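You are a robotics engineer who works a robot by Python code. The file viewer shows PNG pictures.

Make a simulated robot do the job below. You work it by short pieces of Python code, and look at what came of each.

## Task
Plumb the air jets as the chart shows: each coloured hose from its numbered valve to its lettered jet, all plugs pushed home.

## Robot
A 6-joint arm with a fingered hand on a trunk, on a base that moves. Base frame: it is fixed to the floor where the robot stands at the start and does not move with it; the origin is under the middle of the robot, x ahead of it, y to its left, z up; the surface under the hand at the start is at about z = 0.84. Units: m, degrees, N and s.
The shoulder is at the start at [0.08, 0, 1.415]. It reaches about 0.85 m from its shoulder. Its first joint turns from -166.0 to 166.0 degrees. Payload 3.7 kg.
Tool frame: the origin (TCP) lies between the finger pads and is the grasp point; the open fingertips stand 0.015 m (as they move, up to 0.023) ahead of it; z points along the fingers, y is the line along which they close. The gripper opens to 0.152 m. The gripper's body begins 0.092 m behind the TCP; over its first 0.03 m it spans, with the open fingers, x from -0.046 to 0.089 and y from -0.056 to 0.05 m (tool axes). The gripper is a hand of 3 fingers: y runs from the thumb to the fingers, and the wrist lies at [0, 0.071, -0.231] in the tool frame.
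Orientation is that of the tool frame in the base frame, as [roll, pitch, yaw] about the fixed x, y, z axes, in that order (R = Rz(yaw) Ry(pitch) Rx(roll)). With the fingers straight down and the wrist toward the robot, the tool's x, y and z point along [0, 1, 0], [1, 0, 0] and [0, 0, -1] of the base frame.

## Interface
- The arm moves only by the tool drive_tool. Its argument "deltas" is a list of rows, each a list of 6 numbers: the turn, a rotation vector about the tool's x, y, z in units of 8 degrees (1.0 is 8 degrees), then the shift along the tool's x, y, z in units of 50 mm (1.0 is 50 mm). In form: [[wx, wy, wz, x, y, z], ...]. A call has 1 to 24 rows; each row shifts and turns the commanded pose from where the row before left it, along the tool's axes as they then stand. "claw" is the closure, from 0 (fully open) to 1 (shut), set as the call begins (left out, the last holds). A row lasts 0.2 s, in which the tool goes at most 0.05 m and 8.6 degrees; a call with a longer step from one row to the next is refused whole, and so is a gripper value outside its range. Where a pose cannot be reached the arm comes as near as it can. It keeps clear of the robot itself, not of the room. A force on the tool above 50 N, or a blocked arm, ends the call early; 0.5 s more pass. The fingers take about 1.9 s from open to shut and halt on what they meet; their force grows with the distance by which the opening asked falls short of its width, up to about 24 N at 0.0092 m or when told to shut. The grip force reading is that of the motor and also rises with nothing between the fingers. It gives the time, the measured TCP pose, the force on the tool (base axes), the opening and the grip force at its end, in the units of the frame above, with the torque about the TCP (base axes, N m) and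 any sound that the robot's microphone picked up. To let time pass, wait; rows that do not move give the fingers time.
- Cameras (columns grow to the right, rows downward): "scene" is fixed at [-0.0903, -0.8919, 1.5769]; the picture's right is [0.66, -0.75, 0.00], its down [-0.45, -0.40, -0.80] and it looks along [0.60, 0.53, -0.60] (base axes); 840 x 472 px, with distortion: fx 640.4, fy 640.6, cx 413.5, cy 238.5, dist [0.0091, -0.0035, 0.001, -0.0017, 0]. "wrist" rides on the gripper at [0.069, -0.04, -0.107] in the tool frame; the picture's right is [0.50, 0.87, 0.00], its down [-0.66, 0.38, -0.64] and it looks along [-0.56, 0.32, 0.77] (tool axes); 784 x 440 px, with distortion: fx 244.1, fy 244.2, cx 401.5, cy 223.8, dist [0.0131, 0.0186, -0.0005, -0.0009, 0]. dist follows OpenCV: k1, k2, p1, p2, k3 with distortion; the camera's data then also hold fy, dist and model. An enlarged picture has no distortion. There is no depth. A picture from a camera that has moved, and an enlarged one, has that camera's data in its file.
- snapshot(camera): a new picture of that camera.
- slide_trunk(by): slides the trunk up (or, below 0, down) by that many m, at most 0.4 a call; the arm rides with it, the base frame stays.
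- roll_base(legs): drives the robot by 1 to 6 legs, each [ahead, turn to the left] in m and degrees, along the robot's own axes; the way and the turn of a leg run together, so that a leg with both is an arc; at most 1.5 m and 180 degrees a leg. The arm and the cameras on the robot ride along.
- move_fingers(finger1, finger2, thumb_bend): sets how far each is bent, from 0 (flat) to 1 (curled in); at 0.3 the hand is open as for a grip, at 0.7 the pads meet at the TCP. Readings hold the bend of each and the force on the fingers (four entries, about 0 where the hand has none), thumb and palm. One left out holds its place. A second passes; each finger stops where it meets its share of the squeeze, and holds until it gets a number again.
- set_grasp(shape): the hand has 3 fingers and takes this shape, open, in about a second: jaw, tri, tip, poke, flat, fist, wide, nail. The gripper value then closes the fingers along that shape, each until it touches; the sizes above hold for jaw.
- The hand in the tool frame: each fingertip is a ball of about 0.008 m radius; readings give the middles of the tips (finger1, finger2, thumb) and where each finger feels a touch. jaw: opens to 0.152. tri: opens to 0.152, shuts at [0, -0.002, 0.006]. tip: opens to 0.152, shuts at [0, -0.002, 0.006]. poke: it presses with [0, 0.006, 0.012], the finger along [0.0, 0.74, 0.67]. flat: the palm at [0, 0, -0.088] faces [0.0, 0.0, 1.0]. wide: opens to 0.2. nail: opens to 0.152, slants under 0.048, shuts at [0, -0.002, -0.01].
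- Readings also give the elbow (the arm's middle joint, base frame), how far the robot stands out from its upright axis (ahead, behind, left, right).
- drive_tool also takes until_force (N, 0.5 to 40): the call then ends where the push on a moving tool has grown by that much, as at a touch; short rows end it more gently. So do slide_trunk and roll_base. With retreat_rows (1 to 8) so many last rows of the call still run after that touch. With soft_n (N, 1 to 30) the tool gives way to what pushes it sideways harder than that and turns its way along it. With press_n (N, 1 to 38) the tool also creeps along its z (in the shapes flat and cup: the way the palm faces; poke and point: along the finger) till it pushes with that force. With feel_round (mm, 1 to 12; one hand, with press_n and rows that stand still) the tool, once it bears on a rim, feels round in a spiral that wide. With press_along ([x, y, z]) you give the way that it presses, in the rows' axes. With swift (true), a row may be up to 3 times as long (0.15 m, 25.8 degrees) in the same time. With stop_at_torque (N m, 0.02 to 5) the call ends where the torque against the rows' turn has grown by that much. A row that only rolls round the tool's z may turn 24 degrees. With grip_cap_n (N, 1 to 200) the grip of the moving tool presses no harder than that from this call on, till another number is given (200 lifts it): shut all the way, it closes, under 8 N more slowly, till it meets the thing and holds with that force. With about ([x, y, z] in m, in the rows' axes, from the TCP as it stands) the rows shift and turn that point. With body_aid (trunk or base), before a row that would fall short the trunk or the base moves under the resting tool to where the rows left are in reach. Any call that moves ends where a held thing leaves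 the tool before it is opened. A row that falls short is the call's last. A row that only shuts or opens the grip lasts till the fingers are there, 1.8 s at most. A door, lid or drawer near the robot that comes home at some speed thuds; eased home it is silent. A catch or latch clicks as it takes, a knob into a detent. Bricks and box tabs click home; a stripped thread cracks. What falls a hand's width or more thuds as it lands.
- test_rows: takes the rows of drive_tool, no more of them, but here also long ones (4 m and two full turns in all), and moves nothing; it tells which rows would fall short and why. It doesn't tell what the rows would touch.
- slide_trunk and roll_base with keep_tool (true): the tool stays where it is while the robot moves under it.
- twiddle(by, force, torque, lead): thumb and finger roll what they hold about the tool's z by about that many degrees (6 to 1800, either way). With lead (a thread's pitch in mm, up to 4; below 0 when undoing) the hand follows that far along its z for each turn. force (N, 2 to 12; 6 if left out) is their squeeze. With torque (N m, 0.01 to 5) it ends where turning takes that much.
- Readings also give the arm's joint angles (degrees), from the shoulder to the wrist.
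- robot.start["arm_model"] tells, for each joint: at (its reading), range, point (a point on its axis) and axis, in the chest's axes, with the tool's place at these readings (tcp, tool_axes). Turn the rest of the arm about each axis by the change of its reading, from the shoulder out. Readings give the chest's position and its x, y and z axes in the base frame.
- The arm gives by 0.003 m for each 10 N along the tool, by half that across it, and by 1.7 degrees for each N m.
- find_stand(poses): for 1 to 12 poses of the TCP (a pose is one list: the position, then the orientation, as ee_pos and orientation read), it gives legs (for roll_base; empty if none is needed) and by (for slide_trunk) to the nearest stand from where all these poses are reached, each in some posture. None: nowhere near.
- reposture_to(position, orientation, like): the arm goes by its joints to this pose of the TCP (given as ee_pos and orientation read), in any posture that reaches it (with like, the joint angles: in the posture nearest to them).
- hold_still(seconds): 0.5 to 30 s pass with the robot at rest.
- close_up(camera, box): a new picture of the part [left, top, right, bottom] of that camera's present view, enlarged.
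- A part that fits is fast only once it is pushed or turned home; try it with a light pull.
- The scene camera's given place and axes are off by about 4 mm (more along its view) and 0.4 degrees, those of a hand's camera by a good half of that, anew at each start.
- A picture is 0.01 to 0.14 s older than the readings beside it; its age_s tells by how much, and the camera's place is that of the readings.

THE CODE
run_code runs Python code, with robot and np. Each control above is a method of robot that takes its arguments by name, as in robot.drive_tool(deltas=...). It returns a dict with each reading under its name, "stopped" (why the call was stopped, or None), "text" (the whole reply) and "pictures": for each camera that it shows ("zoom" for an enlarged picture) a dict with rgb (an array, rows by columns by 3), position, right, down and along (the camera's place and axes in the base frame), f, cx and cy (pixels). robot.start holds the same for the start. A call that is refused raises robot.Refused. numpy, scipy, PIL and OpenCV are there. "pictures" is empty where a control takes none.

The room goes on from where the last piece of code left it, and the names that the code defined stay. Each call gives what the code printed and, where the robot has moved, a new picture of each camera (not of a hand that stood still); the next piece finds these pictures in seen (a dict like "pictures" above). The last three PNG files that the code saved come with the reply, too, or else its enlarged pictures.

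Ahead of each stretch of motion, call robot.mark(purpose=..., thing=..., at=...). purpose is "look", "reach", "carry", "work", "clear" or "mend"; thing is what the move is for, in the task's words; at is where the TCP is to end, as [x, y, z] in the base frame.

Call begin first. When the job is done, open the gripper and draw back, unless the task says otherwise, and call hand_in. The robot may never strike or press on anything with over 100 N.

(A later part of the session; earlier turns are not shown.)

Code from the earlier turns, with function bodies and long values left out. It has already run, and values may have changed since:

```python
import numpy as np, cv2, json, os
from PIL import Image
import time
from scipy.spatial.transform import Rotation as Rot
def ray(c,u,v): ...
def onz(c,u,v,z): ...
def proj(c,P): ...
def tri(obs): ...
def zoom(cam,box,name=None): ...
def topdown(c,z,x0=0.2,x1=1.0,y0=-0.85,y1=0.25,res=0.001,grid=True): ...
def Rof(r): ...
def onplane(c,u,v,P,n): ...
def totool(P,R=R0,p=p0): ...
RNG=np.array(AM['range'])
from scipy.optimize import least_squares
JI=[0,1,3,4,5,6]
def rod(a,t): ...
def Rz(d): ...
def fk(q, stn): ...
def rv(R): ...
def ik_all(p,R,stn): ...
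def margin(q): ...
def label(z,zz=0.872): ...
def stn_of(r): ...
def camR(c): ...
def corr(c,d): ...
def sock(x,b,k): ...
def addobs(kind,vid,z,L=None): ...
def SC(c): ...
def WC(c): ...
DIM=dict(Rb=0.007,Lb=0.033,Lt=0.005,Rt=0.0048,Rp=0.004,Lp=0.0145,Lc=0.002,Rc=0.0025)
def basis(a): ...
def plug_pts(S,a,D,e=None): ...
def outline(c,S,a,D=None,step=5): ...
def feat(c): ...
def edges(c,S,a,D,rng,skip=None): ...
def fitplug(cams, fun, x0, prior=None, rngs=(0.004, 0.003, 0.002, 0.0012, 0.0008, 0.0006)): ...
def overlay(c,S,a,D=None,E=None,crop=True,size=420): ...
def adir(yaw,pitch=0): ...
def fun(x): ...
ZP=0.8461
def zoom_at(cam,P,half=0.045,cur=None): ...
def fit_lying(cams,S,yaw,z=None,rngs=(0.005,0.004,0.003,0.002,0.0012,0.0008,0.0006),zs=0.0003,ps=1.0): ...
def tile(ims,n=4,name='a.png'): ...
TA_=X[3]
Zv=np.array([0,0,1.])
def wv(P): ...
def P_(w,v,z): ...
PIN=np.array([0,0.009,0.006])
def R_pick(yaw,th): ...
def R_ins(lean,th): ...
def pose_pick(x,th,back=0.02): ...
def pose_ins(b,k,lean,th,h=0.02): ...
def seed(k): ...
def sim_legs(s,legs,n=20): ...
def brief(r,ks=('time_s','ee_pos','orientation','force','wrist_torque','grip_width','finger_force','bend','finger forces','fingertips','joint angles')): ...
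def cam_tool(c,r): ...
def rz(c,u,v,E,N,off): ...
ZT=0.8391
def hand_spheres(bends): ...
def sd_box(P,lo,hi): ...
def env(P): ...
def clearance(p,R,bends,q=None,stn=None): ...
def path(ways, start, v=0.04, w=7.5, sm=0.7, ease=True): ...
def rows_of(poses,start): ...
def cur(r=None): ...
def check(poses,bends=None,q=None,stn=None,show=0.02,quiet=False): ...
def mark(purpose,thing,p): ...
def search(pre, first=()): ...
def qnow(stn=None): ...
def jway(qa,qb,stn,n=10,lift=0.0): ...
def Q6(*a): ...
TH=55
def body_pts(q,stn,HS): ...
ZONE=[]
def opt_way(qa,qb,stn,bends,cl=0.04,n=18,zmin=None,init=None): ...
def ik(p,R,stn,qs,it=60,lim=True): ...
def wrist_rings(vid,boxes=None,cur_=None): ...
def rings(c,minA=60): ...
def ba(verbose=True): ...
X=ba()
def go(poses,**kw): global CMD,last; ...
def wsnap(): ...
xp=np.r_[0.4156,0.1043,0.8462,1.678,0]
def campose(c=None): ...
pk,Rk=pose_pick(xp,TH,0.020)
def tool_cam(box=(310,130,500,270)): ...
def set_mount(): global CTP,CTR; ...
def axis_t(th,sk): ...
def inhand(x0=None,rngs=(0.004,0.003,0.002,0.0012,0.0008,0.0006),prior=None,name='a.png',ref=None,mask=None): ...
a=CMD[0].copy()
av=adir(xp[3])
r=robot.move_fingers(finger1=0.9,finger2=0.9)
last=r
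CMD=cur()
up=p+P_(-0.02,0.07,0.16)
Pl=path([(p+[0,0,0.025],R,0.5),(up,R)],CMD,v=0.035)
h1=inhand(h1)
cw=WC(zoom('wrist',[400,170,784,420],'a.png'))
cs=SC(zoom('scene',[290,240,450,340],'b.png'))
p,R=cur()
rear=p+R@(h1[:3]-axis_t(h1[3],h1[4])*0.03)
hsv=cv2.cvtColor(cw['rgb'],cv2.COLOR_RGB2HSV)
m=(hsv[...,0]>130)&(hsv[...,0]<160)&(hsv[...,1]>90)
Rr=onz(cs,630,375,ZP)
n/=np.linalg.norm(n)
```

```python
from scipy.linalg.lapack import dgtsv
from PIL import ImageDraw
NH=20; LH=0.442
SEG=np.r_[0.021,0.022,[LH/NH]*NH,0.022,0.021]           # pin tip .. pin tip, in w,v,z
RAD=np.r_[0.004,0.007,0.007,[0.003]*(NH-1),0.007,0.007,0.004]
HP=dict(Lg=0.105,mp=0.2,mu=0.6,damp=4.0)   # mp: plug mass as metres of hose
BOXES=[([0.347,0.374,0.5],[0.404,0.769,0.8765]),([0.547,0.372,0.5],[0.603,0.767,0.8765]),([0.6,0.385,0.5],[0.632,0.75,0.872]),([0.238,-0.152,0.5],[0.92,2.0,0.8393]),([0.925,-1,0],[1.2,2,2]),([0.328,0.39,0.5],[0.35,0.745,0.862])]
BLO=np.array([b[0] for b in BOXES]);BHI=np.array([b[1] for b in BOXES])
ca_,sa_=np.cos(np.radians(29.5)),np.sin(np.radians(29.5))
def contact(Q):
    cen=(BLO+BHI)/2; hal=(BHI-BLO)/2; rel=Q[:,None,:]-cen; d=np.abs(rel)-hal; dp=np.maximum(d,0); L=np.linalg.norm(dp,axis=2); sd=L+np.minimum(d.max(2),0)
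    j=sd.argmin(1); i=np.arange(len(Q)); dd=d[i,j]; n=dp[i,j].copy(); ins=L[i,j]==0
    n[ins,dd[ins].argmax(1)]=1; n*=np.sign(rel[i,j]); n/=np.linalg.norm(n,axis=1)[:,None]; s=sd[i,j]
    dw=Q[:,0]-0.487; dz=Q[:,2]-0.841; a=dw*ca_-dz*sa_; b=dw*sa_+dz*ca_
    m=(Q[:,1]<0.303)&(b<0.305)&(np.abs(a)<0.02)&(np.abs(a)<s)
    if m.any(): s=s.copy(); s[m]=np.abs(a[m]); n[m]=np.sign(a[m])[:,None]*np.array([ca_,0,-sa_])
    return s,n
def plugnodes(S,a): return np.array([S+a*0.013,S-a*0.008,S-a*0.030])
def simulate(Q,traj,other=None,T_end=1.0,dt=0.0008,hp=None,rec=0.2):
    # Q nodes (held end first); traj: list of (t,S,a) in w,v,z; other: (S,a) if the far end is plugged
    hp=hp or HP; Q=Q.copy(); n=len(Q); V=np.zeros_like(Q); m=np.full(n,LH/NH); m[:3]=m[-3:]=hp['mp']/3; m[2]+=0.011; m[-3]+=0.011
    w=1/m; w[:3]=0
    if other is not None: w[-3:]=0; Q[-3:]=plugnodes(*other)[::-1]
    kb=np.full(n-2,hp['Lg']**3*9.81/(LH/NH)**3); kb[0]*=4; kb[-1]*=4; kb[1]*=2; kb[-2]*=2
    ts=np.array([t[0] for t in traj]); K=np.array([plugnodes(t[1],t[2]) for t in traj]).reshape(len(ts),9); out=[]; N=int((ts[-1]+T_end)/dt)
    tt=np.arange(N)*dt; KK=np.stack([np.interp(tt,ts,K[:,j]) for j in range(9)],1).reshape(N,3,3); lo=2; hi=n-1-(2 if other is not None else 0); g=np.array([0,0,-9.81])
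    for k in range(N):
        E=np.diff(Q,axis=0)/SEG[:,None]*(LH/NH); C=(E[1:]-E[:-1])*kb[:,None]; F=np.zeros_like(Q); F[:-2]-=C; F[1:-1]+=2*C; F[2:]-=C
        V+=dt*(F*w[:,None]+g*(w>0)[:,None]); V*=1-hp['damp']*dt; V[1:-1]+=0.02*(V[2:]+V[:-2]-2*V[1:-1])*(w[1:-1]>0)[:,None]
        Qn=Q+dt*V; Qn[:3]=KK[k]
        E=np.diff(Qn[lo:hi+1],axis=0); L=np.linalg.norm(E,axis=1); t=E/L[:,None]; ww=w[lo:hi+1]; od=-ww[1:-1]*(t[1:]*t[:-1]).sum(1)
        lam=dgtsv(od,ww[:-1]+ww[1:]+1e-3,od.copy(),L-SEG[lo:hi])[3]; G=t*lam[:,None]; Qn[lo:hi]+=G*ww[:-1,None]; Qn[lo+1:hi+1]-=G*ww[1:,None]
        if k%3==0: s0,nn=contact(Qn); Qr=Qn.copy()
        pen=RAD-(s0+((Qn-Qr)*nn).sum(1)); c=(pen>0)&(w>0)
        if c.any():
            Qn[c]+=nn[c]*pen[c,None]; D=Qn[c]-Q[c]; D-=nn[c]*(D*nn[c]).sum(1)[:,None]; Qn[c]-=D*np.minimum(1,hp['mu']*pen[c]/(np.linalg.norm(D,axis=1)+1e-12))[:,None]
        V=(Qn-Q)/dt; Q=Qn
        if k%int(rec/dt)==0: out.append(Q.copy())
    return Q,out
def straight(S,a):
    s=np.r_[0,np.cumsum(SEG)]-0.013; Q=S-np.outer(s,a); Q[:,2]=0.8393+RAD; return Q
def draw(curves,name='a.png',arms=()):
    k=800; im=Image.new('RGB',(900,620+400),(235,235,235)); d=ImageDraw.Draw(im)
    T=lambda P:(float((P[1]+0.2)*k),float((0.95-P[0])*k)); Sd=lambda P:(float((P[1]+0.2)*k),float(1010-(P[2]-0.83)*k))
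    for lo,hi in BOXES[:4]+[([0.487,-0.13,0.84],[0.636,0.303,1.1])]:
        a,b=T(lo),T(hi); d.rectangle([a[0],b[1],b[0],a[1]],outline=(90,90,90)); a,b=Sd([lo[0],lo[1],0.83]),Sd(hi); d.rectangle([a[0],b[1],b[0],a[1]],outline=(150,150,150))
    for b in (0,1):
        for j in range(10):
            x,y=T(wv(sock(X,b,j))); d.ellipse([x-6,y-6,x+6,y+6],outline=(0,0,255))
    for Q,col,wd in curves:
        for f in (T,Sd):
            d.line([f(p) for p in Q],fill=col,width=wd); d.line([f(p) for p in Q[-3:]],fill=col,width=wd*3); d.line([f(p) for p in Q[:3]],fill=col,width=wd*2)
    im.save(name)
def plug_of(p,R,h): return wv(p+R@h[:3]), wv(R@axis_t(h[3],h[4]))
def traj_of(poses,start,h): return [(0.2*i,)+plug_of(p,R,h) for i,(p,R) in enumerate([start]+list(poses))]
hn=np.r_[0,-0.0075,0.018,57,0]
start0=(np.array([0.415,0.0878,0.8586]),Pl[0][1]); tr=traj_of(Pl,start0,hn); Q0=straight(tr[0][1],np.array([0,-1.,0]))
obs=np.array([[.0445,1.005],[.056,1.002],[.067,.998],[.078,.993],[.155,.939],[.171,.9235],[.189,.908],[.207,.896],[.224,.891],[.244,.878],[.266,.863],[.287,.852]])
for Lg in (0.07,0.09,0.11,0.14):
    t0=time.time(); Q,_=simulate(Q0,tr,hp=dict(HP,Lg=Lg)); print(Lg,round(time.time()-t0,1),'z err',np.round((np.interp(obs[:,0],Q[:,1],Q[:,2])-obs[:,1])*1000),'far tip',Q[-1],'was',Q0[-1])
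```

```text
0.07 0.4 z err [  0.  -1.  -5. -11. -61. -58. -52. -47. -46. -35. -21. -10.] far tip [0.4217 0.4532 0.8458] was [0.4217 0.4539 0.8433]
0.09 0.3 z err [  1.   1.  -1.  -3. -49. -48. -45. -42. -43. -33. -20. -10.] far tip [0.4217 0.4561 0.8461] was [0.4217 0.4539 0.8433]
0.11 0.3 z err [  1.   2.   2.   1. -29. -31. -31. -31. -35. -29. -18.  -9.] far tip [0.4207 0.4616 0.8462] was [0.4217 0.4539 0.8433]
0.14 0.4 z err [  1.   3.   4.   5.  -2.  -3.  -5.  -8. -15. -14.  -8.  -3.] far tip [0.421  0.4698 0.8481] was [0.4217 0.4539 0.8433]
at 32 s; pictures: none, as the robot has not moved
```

```python
for Lg,mp in ((0.14,0.2),(0.15,0.2),(0.16,0.2),(0.15,0.4),(0.17,0.4)):
    Q,_=simulate(Q0,tr,hp=dict(HP,Lg=Lg,mp=mp)); print(Lg,mp,'z err',np.round((np.interp(obs[:,0],Q[:,1],Q[:,2])-obs[:,1])*1000),'far',Q[-1],Q[-3])
HP.update(Lg=0.15,mp=0.3); Qnow,_=simulate(Q0,tr)
cs2=zoom_at('scene',P_(0.424,0.44,ZP)); f=lambda x:(x[:3],adir(x[3],x[4]),DIM)
xR,info=fitplug([cs2],f,np.r_[onz(cs2,*proj(cs2,onz(cs,652,362,ZP))[0],ZP),np.radians(-95),0],prior=lambda x:np.array([(x[2]-ZP)/0.001,x[4]/0.1])); print(wv(xR[:3]),np.degrees(xR[3:]),info['med'])
Image.fromarray(overlay(cs2,*f(xR),E=info['E'][0])).save('b.png')
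# pose of the hand from pinch place, plug direction and lean
def R_of(lean,pitch,roll=0,th=None):
    # lean: azimuth (table frame, 0=+w, 90=-v) the pin had when level; pitch: pin down by so many degrees
    th=TH if th is None else th; R=R_pick(TA_+np.radians(lean),th); R=R@rod(np.array([1.,0,0]),np.radians(-pitch)); return R@rod(axis_t(th,0),np.radians(roll))
def pp(w,v,z,lean,pitch,roll=0,k=1.0):
    R=R_of(lean,pitch,roll); return (P_(w,v,z)-R@PIN,R,k)
print(np.abs(R_of(180,90)-R_ins(TA_+np.pi,TH)).max())
def trial(W,Qs,h,name='a.png',other=None,v=0.04,w=7.5,bends=None,extra=(),stn=None,start=None,q=None):
    start=start or CMD; P=path(W,start,v=v,w=w); res=check(P,bends,stn=stn,q=q); Qe,rec=simulate(Qs,traj_of(P,start,h),other=other)
    draw([(c,(200,170,210),1) for c in rec[::2]]+[(Qe,(120,0,160),3)]+list(extra),name); a=Qe[-1]-Qe[-3]
    print('  far plug rear',Qe[-3],'tip',Qe[-1],'yaw %.0f pitch %.0f'%(np.degrees(np.arctan2(-a[1],a[0])),np.degrees(np.arcsin(a[2]/np.linalg.norm(a))))); return P,Qe
F_=wv(sock(X,0,5)); print(F_)
P2,Qe=trial([pp(0.37,-0.10,1.13,105,15),pp(0.30,0.0,1.12,150,45),pp(0.28,0.25,1.02,200,75),pp(F_[0]-0.03,F_[1]-0.1,0.96,215,90),pp(F_[0],F_[1],0.93,215,90)],Qnow,hn)
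```

```text
0.14 0.2 z err [  1.   3.   4.   5.  -2.  -3.  -5.  -8. -15. -14.  -8.  -3.] far [0.421  0.4698 0.8481] [0.4222 0.4269 0.8463]
0.15 0.2 z err [ 1.  3.  4.  5.  5.  6.  5.  2. -6. -6. -2.  1.] far [0.4274 0.4726 0.8485] [0.4225 0.4299 0.8463]
0.16 0.2 z err [ 2.  3.  5.  6. 15. 18. 19. 17. 10. 10. 13. 14.] far [0.4288 0.4792 0.8463] [0.423  0.4366 0.8463]
0.15 0.4 z err [  1.   3.   4.   5.  -0.  -2.  -4.  -8. -15. -14.  -9.  -4.] far [0.4227 0.4696 0.8467] [0.4221 0.4266 0.8463]
0.17 0.4 z err [ 2.  3.  5.  7. 16. 19. 19. 17.  9.  9. 12. 13.] far [0.4294 0.4777 0.8462] [0.4223 0.4352 0.8463]
[0.433  0.4516 0.8461] [-93.9008  -0.1341] 0.13005853860745195
1.1102230246251565e-16
[0.3815 0.5867 0.877 ]
rows 30 ikerr 0.0000 margin -33 (16, [-80, 10, 141, 24, -148, 101]) max dq 75 end [-104, -89, 110, -42, -21, 108] {}
  far plug rear [0.3798 0.3104 0.854 ] tip [0.4162 0.2902 0.8433] yaw 29 pitch -14
at 32 s; pictures: b.png, a.png
```

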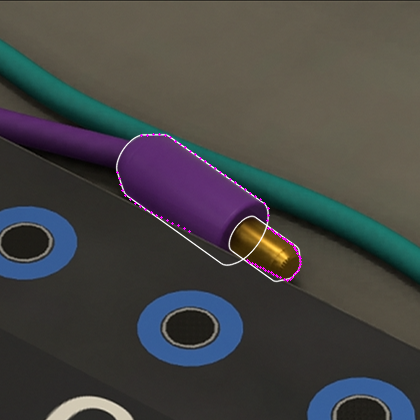

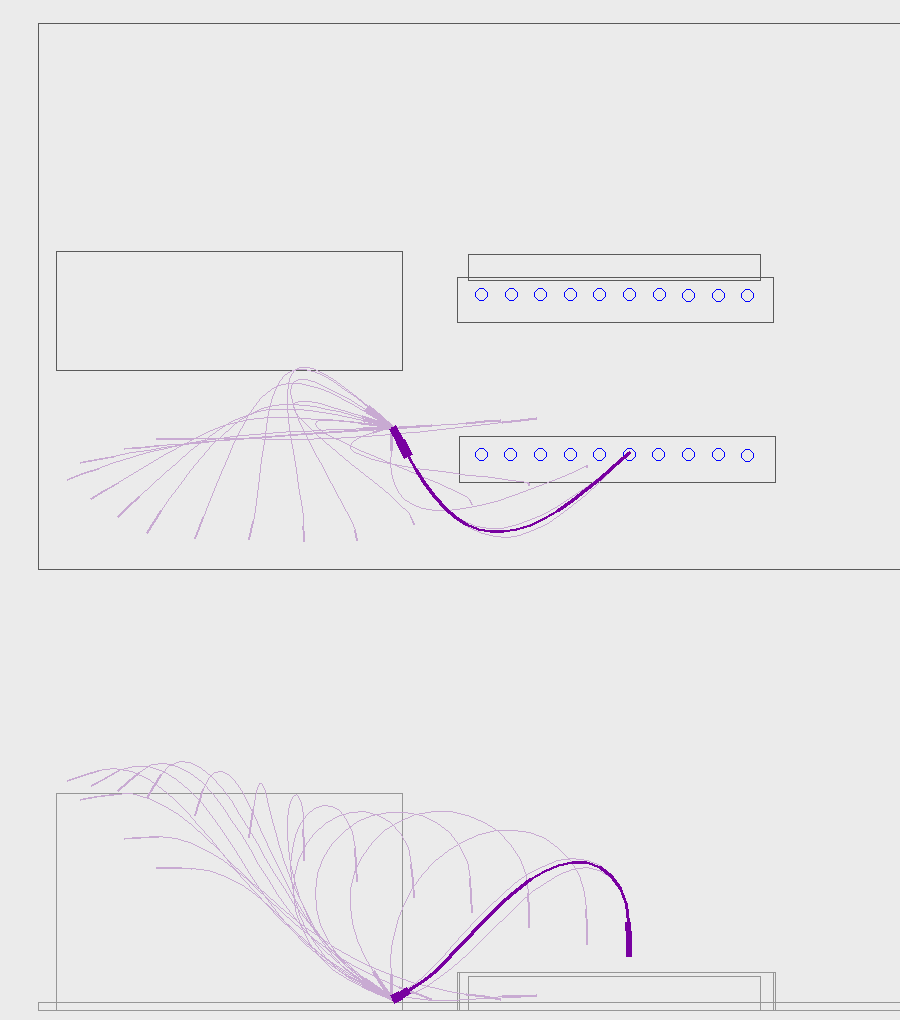

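```python
stn=stn_of(last); bh=[0.68,0.68,1.0]
for lean in (180,210,240,270):
    p,R,_=pp(F_[0],F_[1],0.93,lean,90); print(lean,[ (np.round(q[JI]).astype(int).tolist(),round(margin(q))) for q in ik_all(p,R,stn)])
A_=pp(0.33,-0.19,1.05,105,5)
qa,e=ik(A_[0],A_[1],stn,qnow()); print(qa,e)
B_=pp(F_[0],F_[1],0.95,190,90); qb,e=ik(B_[0],B_[1],stn,Q6(40,0,100,0,-100,-40)); print(qb,e)
W=[A_]+opt_way(qa,qb,stn,bh,cl=0.05,zmin=1.0)+[pp(F_[0],F_[1],0.925,190,90,k=0.5)]
P2,Qe=trial(W,Qnow,hn)
for p,R in P2[::3]: print(*plug_of(p,R,hn))
```

```text
180 [([78, -19, 125, 15, -102, -75], 13), ([78, -19, 125, -165, 102, 105], -47)]
210 [([77, -5, 113, 15, -111, -102], 4), ([77, -5, 113, -165, 111, 78], -56)]
240 [([69, 7, 99, 13, -115, -126], 0), ([69, 7, 99, -167, 115, 54], -60)]
270 [([60, 15, 87, 8, -115, -147], 0), ([60, 16, 87, -172, 115, 33], -60)]
[-67.1915  33.5747   0.      80.3526  43.6095 -57.6246 137.8588] 1.6751129662910633e-05
[  79.0493  -13.9114    0.      124.8954   15.9971 -110.1328  -83.9017] 4.14388603658155e-08
rows 38 ikerr 0.0000 margin 6 (35, [77, -14, 125, 17, -109, -82]) max dq 11 end [79, -15, 120, 16, -105, -86] {}
  far plug rear [0.414  0.312  0.8538] tip [0.4527 0.2965 0.8433] yaw 22 pitch -14
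[ 0.3946 -0.0111  1.0117] [-0.0303 -0.9994  0.0191]
[ 0.3578 -0.1157  1.0307] [-0.1515 -0.9883 -0.0185]
[ 0.3405 -0.1957  1.0585] [-0.2609 -0.9635 -0.0603]
[ 0.4178 -0.1414  1.1123] [-0.2737 -0.9523 -0.1351]
[ 0.4986 -0.0624  1.1448] [-0.2168 -0.9458 -0.2418]
[0.57   0.0303 1.1628] [-0.1184 -0.9216 -0.3698]
[0.625  0.134  1.1696] [ 0.0083 -0.8572 -0.5149]
[0.6556 0.2459 1.1628] [ 0.1491 -0.7319 -0.6648]
[0.6532 0.3602 1.1365] [ 0.2692 -0.5378 -0.7989]
[0.615  0.4612 1.0904] [ 0.3108 -0.3109 -0.8982]
[0.5471 0.5363 1.0316] [ 0.2479 -0.1142 -0.962 ]
[0.4557 0.5785 0.9696] [ 0.0985 -0.0037 -0.9951]
[0.3831 0.5865 0.915 ] [-0.0321  0.0061 -0.9995]
at 32 s; pictures: a.png
```

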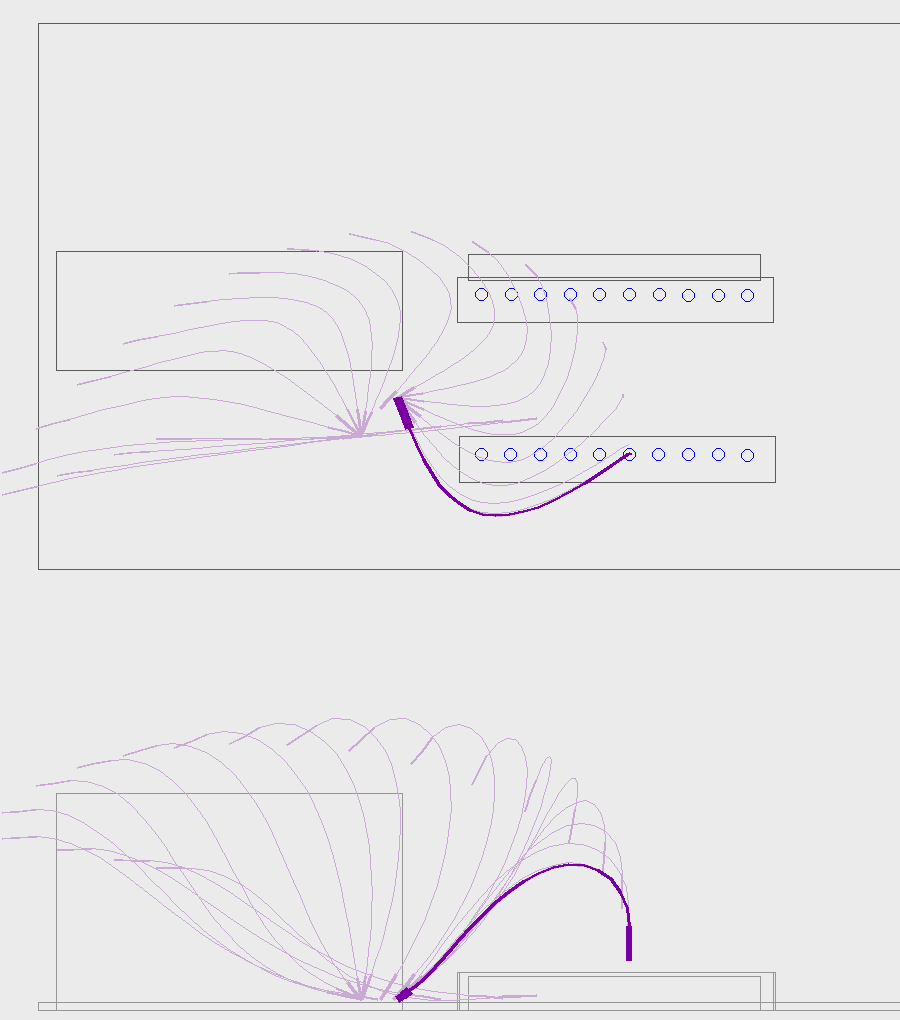

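```python
import shutil; print(os.cpu_count(), shutil.which('gcc'))
from scipy.special import comb
def opt_way(qa,qb,stn,bends,cl=0.04,n=20,zmin=None,init=None,via=(),deg=4,mgn=10,ret_q=False):
    HS=hand_spheres(bends)[0]; HS=HS[[0,3,6,9,10,13,16,19,20,23,26,29,30,31,32,33,34]]; ts=np.linspace(0,1,n+1)[:,None]
    Bz=np.hstack([comb(deg,i)*ts**i*(1-ts)**(deg-i) for i in range(deg+1)]); Rb=Rz(stn[2]); at=axis_t(TH,0)
    def dist(A,rad):
        d=np.min(list(env(A).values()),0)
        for lo,hi in ZONE: d=np.minimum(d,sd_box(wv(A),lo,hi))
        m=(np.arange(len(A))%(len(HS)+8))<len(HS)
        Lc=(A-[stn[0],stn[1],0])@Rb; dc=sd_box(Lc,[-0.25,-0.1,0],[-0.055,0.1,1.7])
        return np.where(m,np.minimum(d,dc-0.03),d)-rad
    def Qs(x):
        c=np.zeros((deg-1,7)); c[:,JI]=x.reshape(deg-1,6); return Bz@np.vstack([qa,c,qb])
    da=dist(*body_pts(qa,stn,HS)[2:]); db=dist(*body_pts(qb,stn,HS)[2:])
    need=np.minimum(cl,np.minimum(da+ts*0.25,db+(1-ts)*0.25))
    mg=np.minimum(mgn,np.minimum(margin(qa)+ts*40,margin(qb)+(1-ts)*40))
    def res(x):
        Q=Qs(x); B=[body_pts(q,stn,HS) for q in Q]; P=np.array([b[0] for b in B]); Rs=np.array([b[1] for b in B])
        d=dist(np.vstack([b[2] for b in B]),np.concatenate([b[3] for b in B])).reshape(n+1,-1)
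        rot=Rot.from_matrix(Rs[1:]@Rs[:-1].transpose(0,2,1)).as_rotvec()
        r=[(np.diff(P,axis=0)/0.045).ravel(),(np.degrees(rot)/8).ravel(),(np.diff(Q,axis=0)/18).ravel(),(np.maximum(need-d,0)/0.004).ravel(),
           (np.maximum(mg-(Q-RNG[:,0]),0)[:,JI]/1.0).ravel(),(np.maximum(mg-(RNG[:,1]-Q),0)[:,JI]/1.0).ravel(),np.maximum(np.minimum(28,np.minimum(qa[3]+ts[:,0]*80,qb[3]+(1-ts[:,0])*80))-Q[:,3],0)/2,np.maximum(Q[:,5]+15,0)/3]
        if zmin is not None: r.append(np.maximum(np.minimum(zmin,np.minimum(P[0,2]+ts[:,0]*0.6,P[-1,2]+(1-ts[:,0])*0.6))-P[:,2],0)/0.005)
        for v in via:
            i=int(round(v[0]*n)); r.append((wv(P[i]+Rs[i]@PIN)-v[1])/v[2])
            if len(v)>3: r.append((wv(Rs[i]@at)-v[3])/v[4])
        return np.concatenate(r)
    x0=np.concatenate([(qa+(qb-qa)*i/deg)[JI] for i in range(1,deg)])
    if init is not None: x0=x0+np.tile(init,deg-1)
    s=least_squares(res,x0,x_scale=10,max_nfev=30,ftol=1e-3)
    return Qs(s.x) if ret_q else [fk(q,stn)[:2] for q in Qs(s.x)[1:]]
B_=pp(F_[0],F_[1],0.95,175,90); qb,e=ik(B_[0],B_[1],stn,Q6(40,0,100,0,-100,-40)); out=[]
for i,(A_,via) in enumerate([(pp(0.33,-0.16,1.17,110,10),[(0.35,[0.40,0.12,1.12],0.01),(0.7,[0.41,0.42,1.03],0.01)]),(pp(0.33,-0.12,1.24,115,10),[(0.35,[0.42,0.15,1.17],0.01),(0.7,[0.41,0.44,1.04],0.01)])]):
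    qa,e=ik(A_[0],A_[1],stn,qnow()); print(qa,e)
    W=[A_]+opt_way(qa,qb,stn,bh,cl=0.05,via=via)+[pp(F_[0],F_[1],0.925,175,90,k=0.5)]
    P2,Qe=trial(W,Qnow,hn,name='ab'[i]+'.png'); out.append((P2,Qe))
    for p,R in P2[::4]: print(*plug_of(p,R,hn))
```

```text
2 None
[-65.6636  43.5373   0.      93.242   40.1452 -82.3934 150.8395] 7.330393807919232e-08
rows 36 ikerr 0.0000 margin 9 (17, [-4, -16, 138, 80, -101, 55]) max dq 11 end [77, -22, 125, 14, -98, -70] {}
  far plug rear [0.4486 0.2218 0.8554] tip [0.4532 0.1808 0.8433] yaw 84 pitch -16
[ 0.3951 -0.0068  1.0212] [-0.0355 -0.9993  0.0125]
[ 0.3489 -0.1172  1.114 ] [-0.233  -0.9688 -0.085 ]
[ 0.3383 -0.1293  1.1754] [-0.4339 -0.9009 -0.0134]
[0.3548 0.0033 1.1507] [-0.6141 -0.787   0.0594]
[0.4122 0.1327 1.098 ] [-0.4782 -0.8759 -0.0641]
[0.4543 0.2535 1.058 ] [-0.1082 -0.9546 -0.2774]
[0.4498 0.3611 1.0214] [ 0.2438 -0.7894 -0.5634]
[0.4064 0.4475 0.9724] [ 0.281  -0.4195 -0.8632]
[0.3663 0.5492 0.9281] [ 0.006  -0.0924 -0.9957]
[-62.2681  49.0255   0.     101.5632  46.8705 -95.8272 156.6975] 9.096994010473208e-07
rows 39 ikerr 0.0000 margin 9 (18, [6, -11, 138, 93, -103, 63]) max dq 11 end [77, -22, 125, 14, -98, -70] {}
  far plug rear [0.4158 0.2367 0.8583] tip [0.4065 0.1975 0.8433] yaw 103 pitch -20
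[ 0.3955 -0.0025  1.0256] [-0.0401 -0.9991  0.0136]
[ 0.352  -0.0823  1.1489] [-0.2676 -0.9605 -0.0762]
[ 0.3394 -0.1052  1.2418] [-0.4816 -0.8753 -0.0437]
[0.3695 0.0197 1.2181] [-0.6584 -0.7445  0.1104]
[0.4197 0.1348 1.1596] [-0.5324 -0.8405  0.1007]
[0.4664 0.2384 1.1112] [-0.172  -0.9843 -0.0397]
[0.4722 0.3411 1.0643] [ 0.2238 -0.9268 -0.3015]
[0.44   0.4226 1.0136] [ 0.4215 -0.6373 -0.6452]
[0.3831 0.4861 0.9532] [ 0.2231 -0.3022 -0.9268]
[0.3762 0.5768 0.9247] [-0.0252 -0.0298 -0.9992]
at 32 s; pictures: a.png, b.png
```

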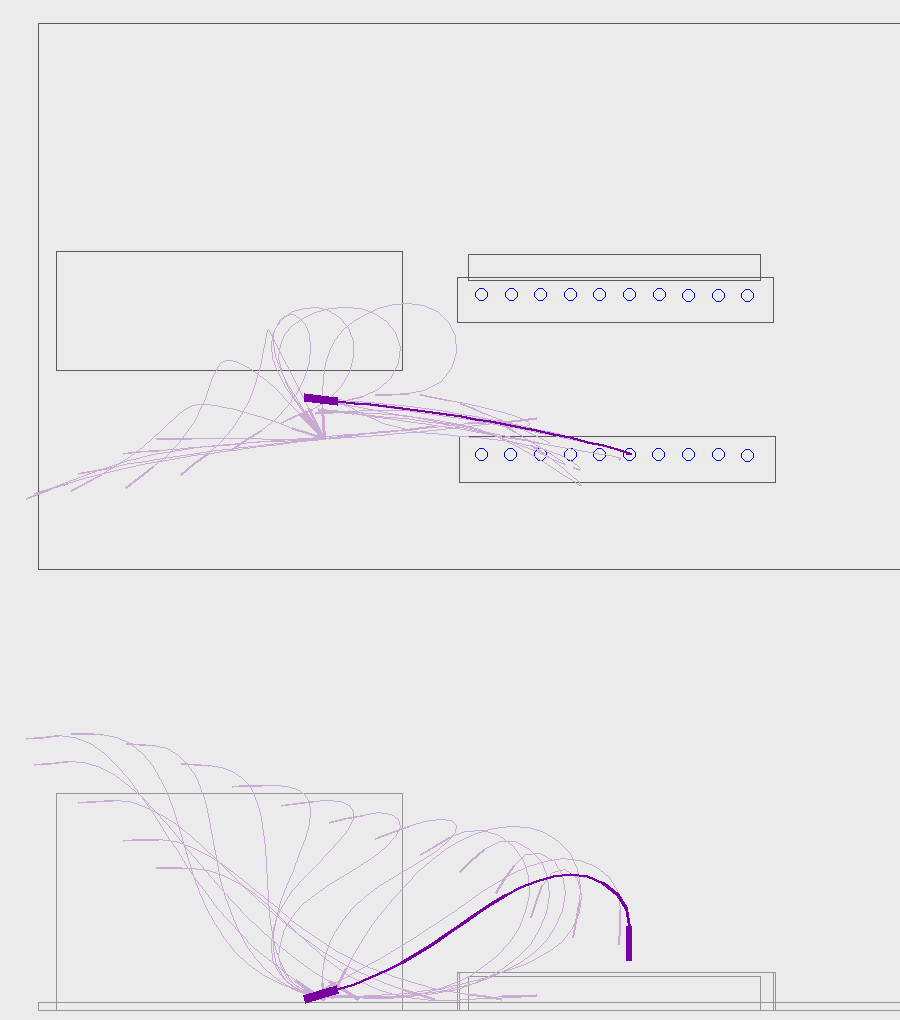

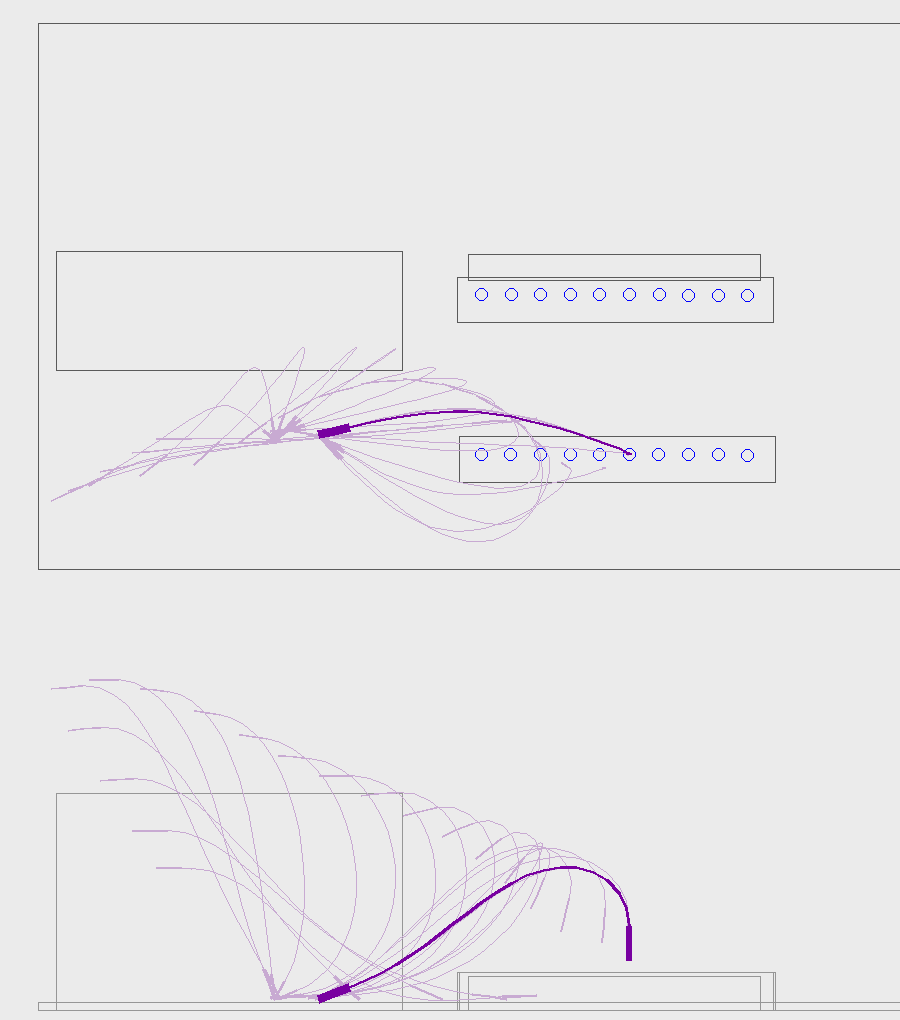

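```python
A_=pp(0.27,-0.11,1.24,120,10); qa,e=ik(A_[0],A_[1],stn,qnow()); print(qa,e)
via=[(0.35,[0.40,0.14,1.18],0.01),(0.7,[0.41,0.44,1.05],0.01)]
W2=opt_way(qa,qb,stn,bh,cl=0.05,via=via)+[pp(F_[0],F_[1],0.93,175,90,k=0.5)]
P2,Qe=trial([A_]+W2,Qnow,hn,name='a.png')
PA=path([A_],CMD,v=0.035); tr_=robot.test_rows(deltas=rows_of(PA,CMD))['text']; print(tr_)
if tr_.startswith('every'):
    mark('carry','purple hose plug',pose_ins(0,5,TA_+np.pi,TH)[0])
    s0=CMD; go(PA); Qnow,_=simulate(Qnow,traj_of(PA,s0,hn)); print('sim far plug',Qnow[-3],Qnow[-1])
    h1=inhand(h1,name='b.png')
```

```text
[-67.8529  46.73     0.     108.0576  46.758  -98.5059 159.9672] 9.89456977113889e-07
rows 41 ikerr 0.0000 margin 9 (19, [5, -12, 138, 97, -103, 63]) max dq 11 end [77, -22, 126, 15, -100, -70] {}
  far plug rear [0.3908 0.2313 0.8589] tip [0.383  0.192  0.8433] yaw 101 pitch -21
every row is in reach
fingertips at the last pose, as now bent (base frame): [[0.265, 0.144, 1.243], [0.246, 0.13, 1.244], [0.279, 0.104, 1.277]]
  err mm [-4.7  0.8  1.7] deg [0.22 0.04 0.  ]
stopped: None | time_s 34.3 | ee_pos [0.2493, 0.1425, 1.2509] | force [-0.1, -1.1, -0.3] | wrist_torque [-0.01, 0.02, -0.01] | bend [0.69, 0.69, 1.0] | finger forces [9.3, 8.9, 0.0, 0.0, 0.0, 0.1] | joint angles [-68.4, 46.5, 0.0, 108.3, 46.4, -98.2, 160.1] | chest position [0.1489, -0.3949, 1.4149]
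   extra: {'touch': [[0.0059, 0.008, 0.0089], [-0.0057, 0.0079, 0.0085], None], "joints allow a turn about the tool's z of": [10.0, -50.0]}
sim far plug [0.3596 0.098  0.8824] [0.3637 0.1155 0.8433]
in hand: shoulder [ 0.0002 -0.0103  0.0156] theta 78.3 skew 1.1 pinch back 0.0209 axis-pinch [-0.0002  0.0011  0.0054] [89] med 0.031
at 34 s; pictures: scene, wrist, a.png, b.png
```

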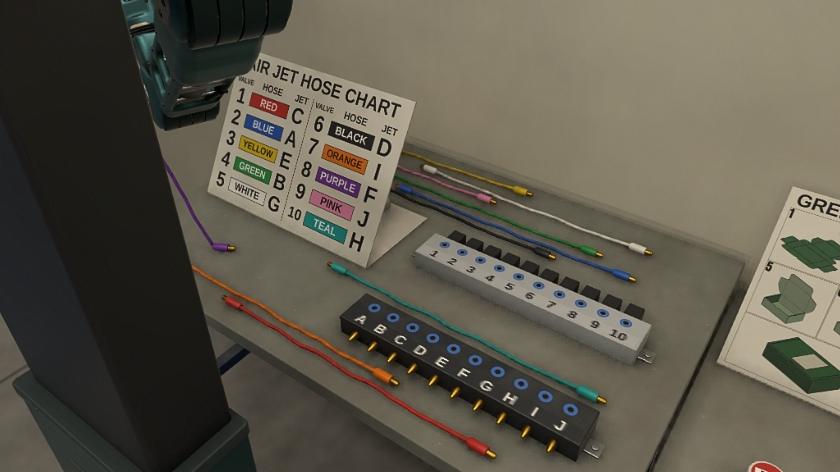

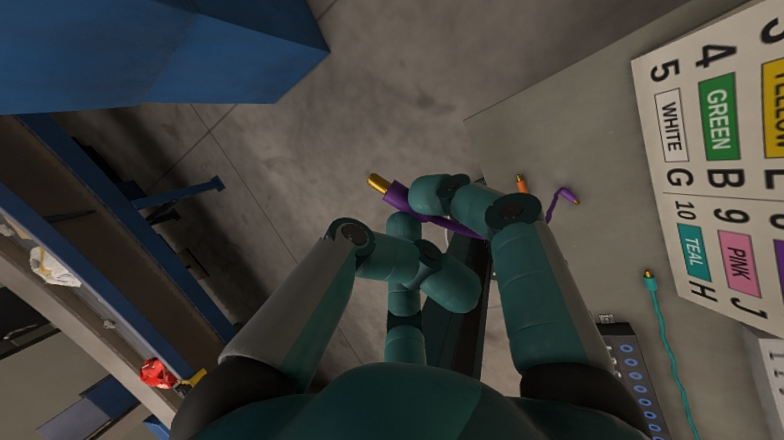

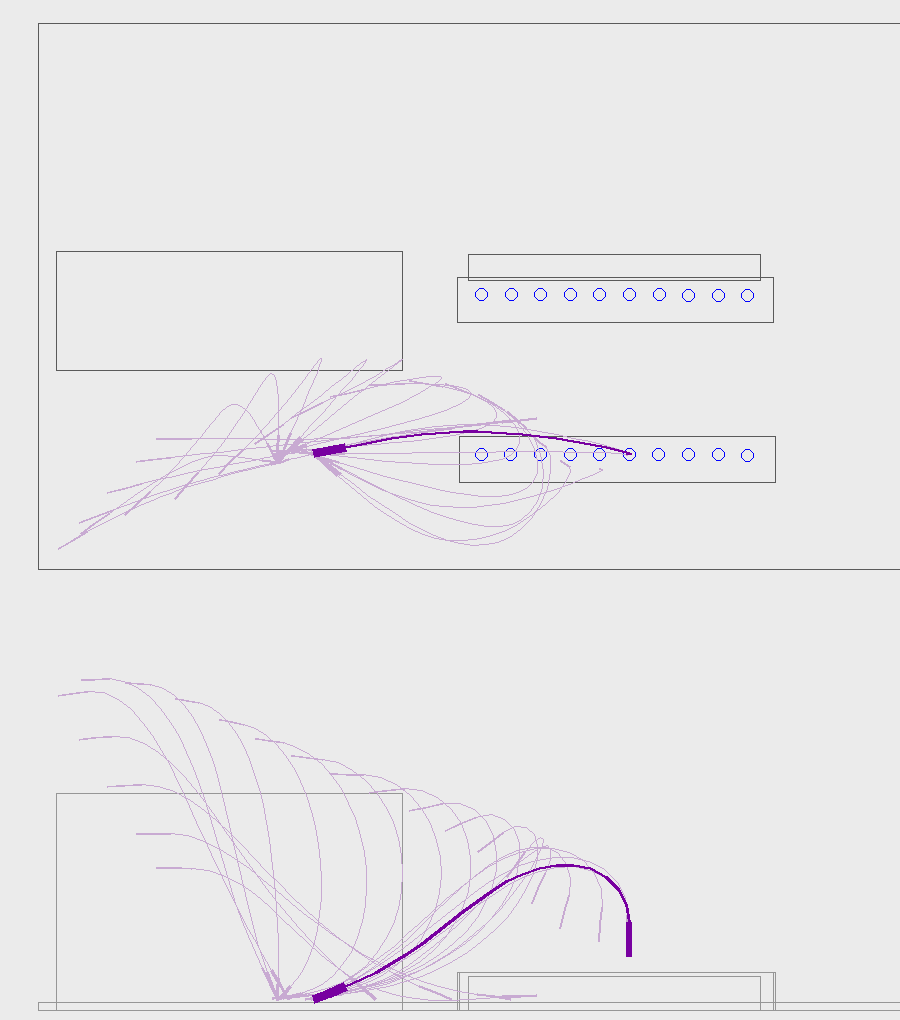

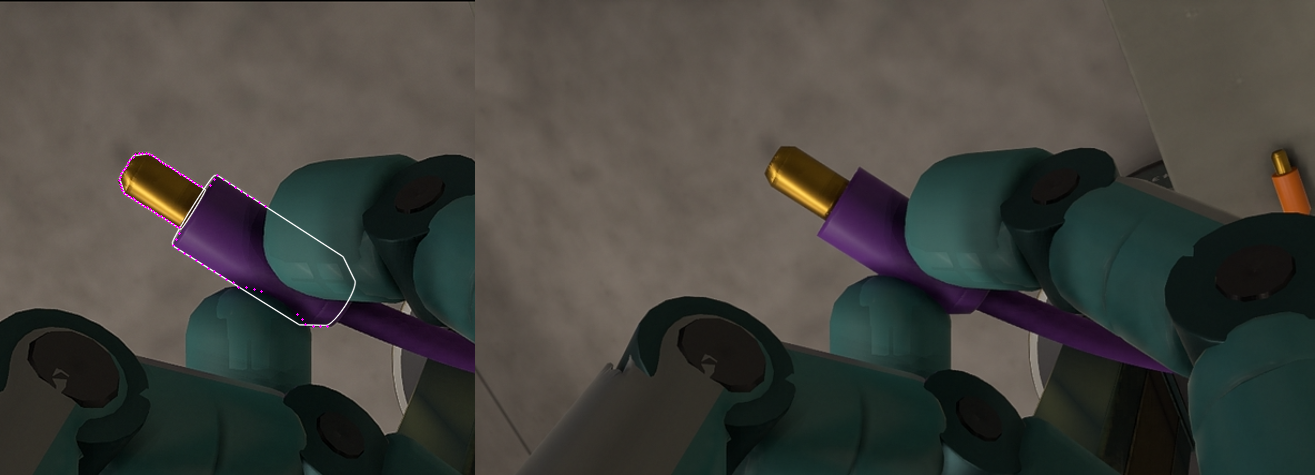

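```python
zA=SC(zoom('scene',[180,205,260,265],'a.png')); zB=WC(zoom('wrist',[510,165,610,235],'b.png')); zC=SC(zoom('scene',[140,130,300,270],'c.png'))
print(last['fingertips'], last['time_s'])
```

```text
[[0.0113, 0.0051, 0.0042], [-0.0099, 0.0058, 0.0028], [-0.0001, 0.0285, -0.0432]] 34.3
at 34 s; pictures: a.png, b.png, c.png
```

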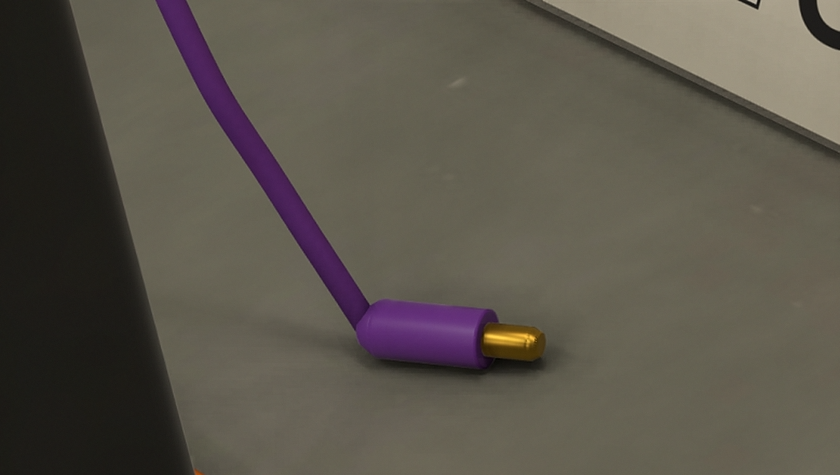

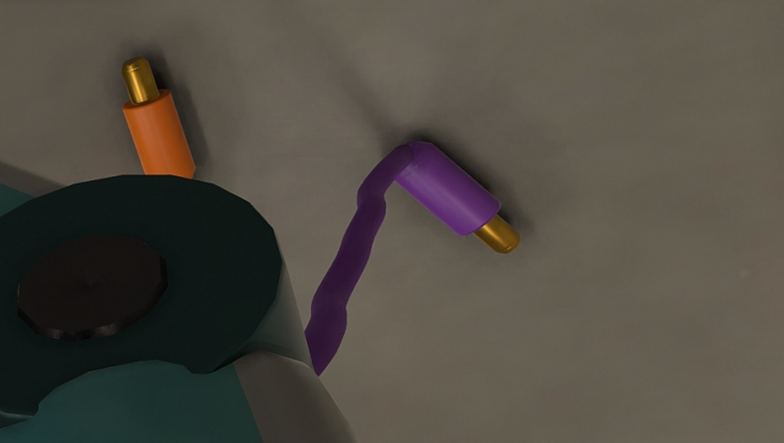

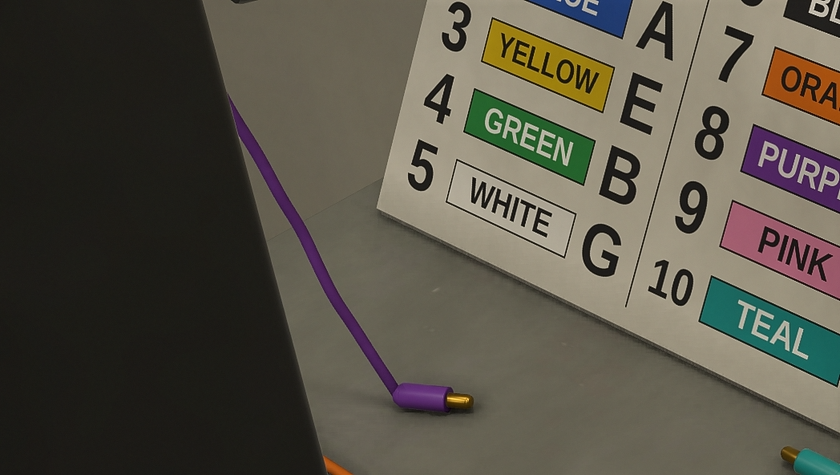

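```python
def simulate(Q,traj,other=None,T_end=1.0,dt=0.0008,hp=None,rec=0.2,ball='far'):
    hp=hp or HP; Q=Q.copy(); n=len(Q); V=np.zeros_like(Q); m=np.full(n,LH/NH); m[:3]=m[-3:]=hp['mp']/3; m[2]+=0.011; m[-3]+=0.011
    w=1/m; w[:3]=0
    if other is not None: w[-3:]=0; Q[-3:]=plugnodes(*other)[::-1]
    kb=np.full(n-2,hp['Lg']**3*9.81/(LH/NH)**3); kb[0]*=4; kb[-1]*=4; kb[1]*=2*(ball!='held'); kb[-2]*=2*(ball!='far')
    ts=np.array([t[0] for t in traj]); K=np.array([plugnodes(t[1],t[2]) for t in traj]).reshape(len(ts),9); out=[]; N=int((ts[-1]+T_end)/dt); global MOM; MOM=[]
    tt=np.arange(N)*dt; KK=np.stack([np.interp(tt,ts,K[:,j]) for j in range(9)],1).reshape(N,3,3); lo=2; hi=n-1-(2 if other is not None else 0); g=np.array([0,0,-9.81])
    for k in range(N):
        E=np.diff(Q,axis=0)/SEG[:,None]*(LH/NH); C=(E[1:]-E[:-1])*kb[:,None]; F=np.zeros_like(Q); F[:-2]-=C; F[1:-1]+=2*C; F[2:]-=C
        if k%int(round(rec/dt))==0: MOM.append(np.cross(E[1],E[2])*kb[1]/9.81); out.append(Q.copy())
        V+=dt*(F*w[:,None]+g*(w>0)[:,None]); V*=1-hp['damp']*dt; V[1:-1]+=0.02*(V[2:]+V[:-2]-2*V[1:-1])*(w[1:-1]>0)[:,None]
        Qn=Q+dt*V; Qn[:3]=KK[k]
        E=np.diff(Qn[lo:hi+1],axis=0); L=np.linalg.norm(E,axis=1); t=E/L[:,None]; ww=w[lo:hi+1]; od=-ww[1:-1]*(t[1:]*t[:-1]).sum(1)
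        lam=dgtsv(od,ww[:-1]+ww[1:]+1e-3,od.copy(),L-SEG[lo:hi])[3]; G=t*lam[:,None]; Qn[lo:hi]+=G*ww[:-1,None]; Qn[lo+1:hi+1]-=G*ww[1:,None]
        if k%3==0: s0,nn=contact(Qn); Qr=Qn.copy()
        pen=RAD-(s0+((Qn-Qr)*nn).sum(1)); c=(pen>0)&(w>0)
        if c.any():
            Qn[c]+=nn[c]*pen[c,None]; D=Qn[c]-Q[c]; D-=nn[c]*(D*nn[c]).sum(1)[:,None]; Qn[c]-=D*np.minimum(1,hp['mu']*pen[c]/(np.linalg.norm(D,axis=1)+1e-12))[:,None]
        V=(Qn-Q)/dt; Q=Qn
    return Q,out
f=lambda x:(x[:3],adir(x[3],x[4]),DIM)
xR,info=fitplug([zA,zB],f,np.r_[onz(zA,485,338,ZP),np.radians(-50),0],prior=lambda x:np.array([(x[2]-ZP)/0.002,x[4]/0.1])); print('far plug',wv(xR[:3]),np.degrees(xR[3]-TA_),np.degrees(xR[4]),info['med'],'rear',wv(xR[:3]-adir(xR[3])*0.03))
def hmix(t): return np.r_[PIN+[0,0.001,0.003]+axis_t(t,0)*0.02,t,0]
trA=traj_of(Pl,start0,hmix(57))+[(0.2*(len(Pl)+1+i),)+plug_of(p,R,hmix(60+18*(i+1)/len(PA))) for i,(p,R) in enumerate(PA)]
for Lg,mp,mu in ((0.15,0.3,0.6),(0.13,0.3,0.6),(0.15,0.6,0.6),(0.13,0.6,0.9)):
    Qa,_=simulate(Q0,trA,hp=dict(HP,Lg=Lg,mp=mp,mu=mu)); print(Lg,mp,mu,Qa[-3],Qa[-1],np.round(np.linalg.norm(MOM,axis=1)[::3],3))
    if (Lg,mp)==(0.15,0.3): Qnow=Qa
im=zC['rgb'].copy(); cv2.polylines(im,[proj(zC,np.array([P_(*q) for q in Qnow])).astype(np.int32)],False,(255,255,0),1); Image.fromarray(im).save('b.png')
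print('held rear',wv(cur()[0]+cur()[1]@(h1[:3]-0.03*axis_t(h1[3],h1[4]))))
Qs=Qnow.copy(); Qs[-3:]=plugnodes(wv(xR[:3]),wv(adir(xR[3])))[::-1]
hq=hmix(78)
P3,Qe=trial([pp(0.33,-0.11,1.12,105,5),pp(0.37,-0.11,0.93,92,12),pp(0.37,-0.11,0.86,90,23,k=0.6)],Qs,hq); print(np.round(np.linalg.norm(MOM,axis=1),3))
```

```text
far plug [0.3752 0.0659 0.8465] -63.017579677111776 -0.3095121077500836 0.06337202576141862 rear [0.3616 0.0392 0.8465]
0.15 0.3 0.6 [0.35   0.0712 0.8494] [0.3617 0.1121 0.8433] [0.055 0.019 0.032 0.03  0.035 0.044 0.046 0.045]
0.13 0.3 0.6 [0.3484 0.0756 0.8484] [0.3592 0.117  0.8442] [0.036 0.016 0.025 0.024 0.029 0.034 0.035 0.034]
0.15 0.6 0.6 [0.3479 0.0762 0.8494] [0.3602 0.117  0.8433] [0.055 0.021 0.032 0.026 0.036 0.048 0.05  0.05 ]
0.13 0.6 0.9 [0.3477 0.0877 0.8508] [0.3602 0.1282 0.8433] [0.036 0.015 0.026 0.023 0.031 0.039 0.041 0.042]
held rear [ 0.2689 -0.1045  1.2342]
rows 13 ikerr 0.0000 margin 13 (0, [-67, 44, 109, 46, -96, 159]) max dq 7 end [-66, 27, 59, 29, -41, 142] {'table': (0.0167, 'f1.tip', 12)}
  far plug rear [0.482  0.2615 0.8463] tip [0.4802 0.2185 0.8462] yaw 92 pitch -0
[0.045 0.037 0.01  0.004 0.005 0.009 0.014 0.019 0.024 0.033 0.041 0.06  0.038 0.027 0.022 0.022 0.022 0.022]
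at 34 s; pictures: b.png, a.png
```

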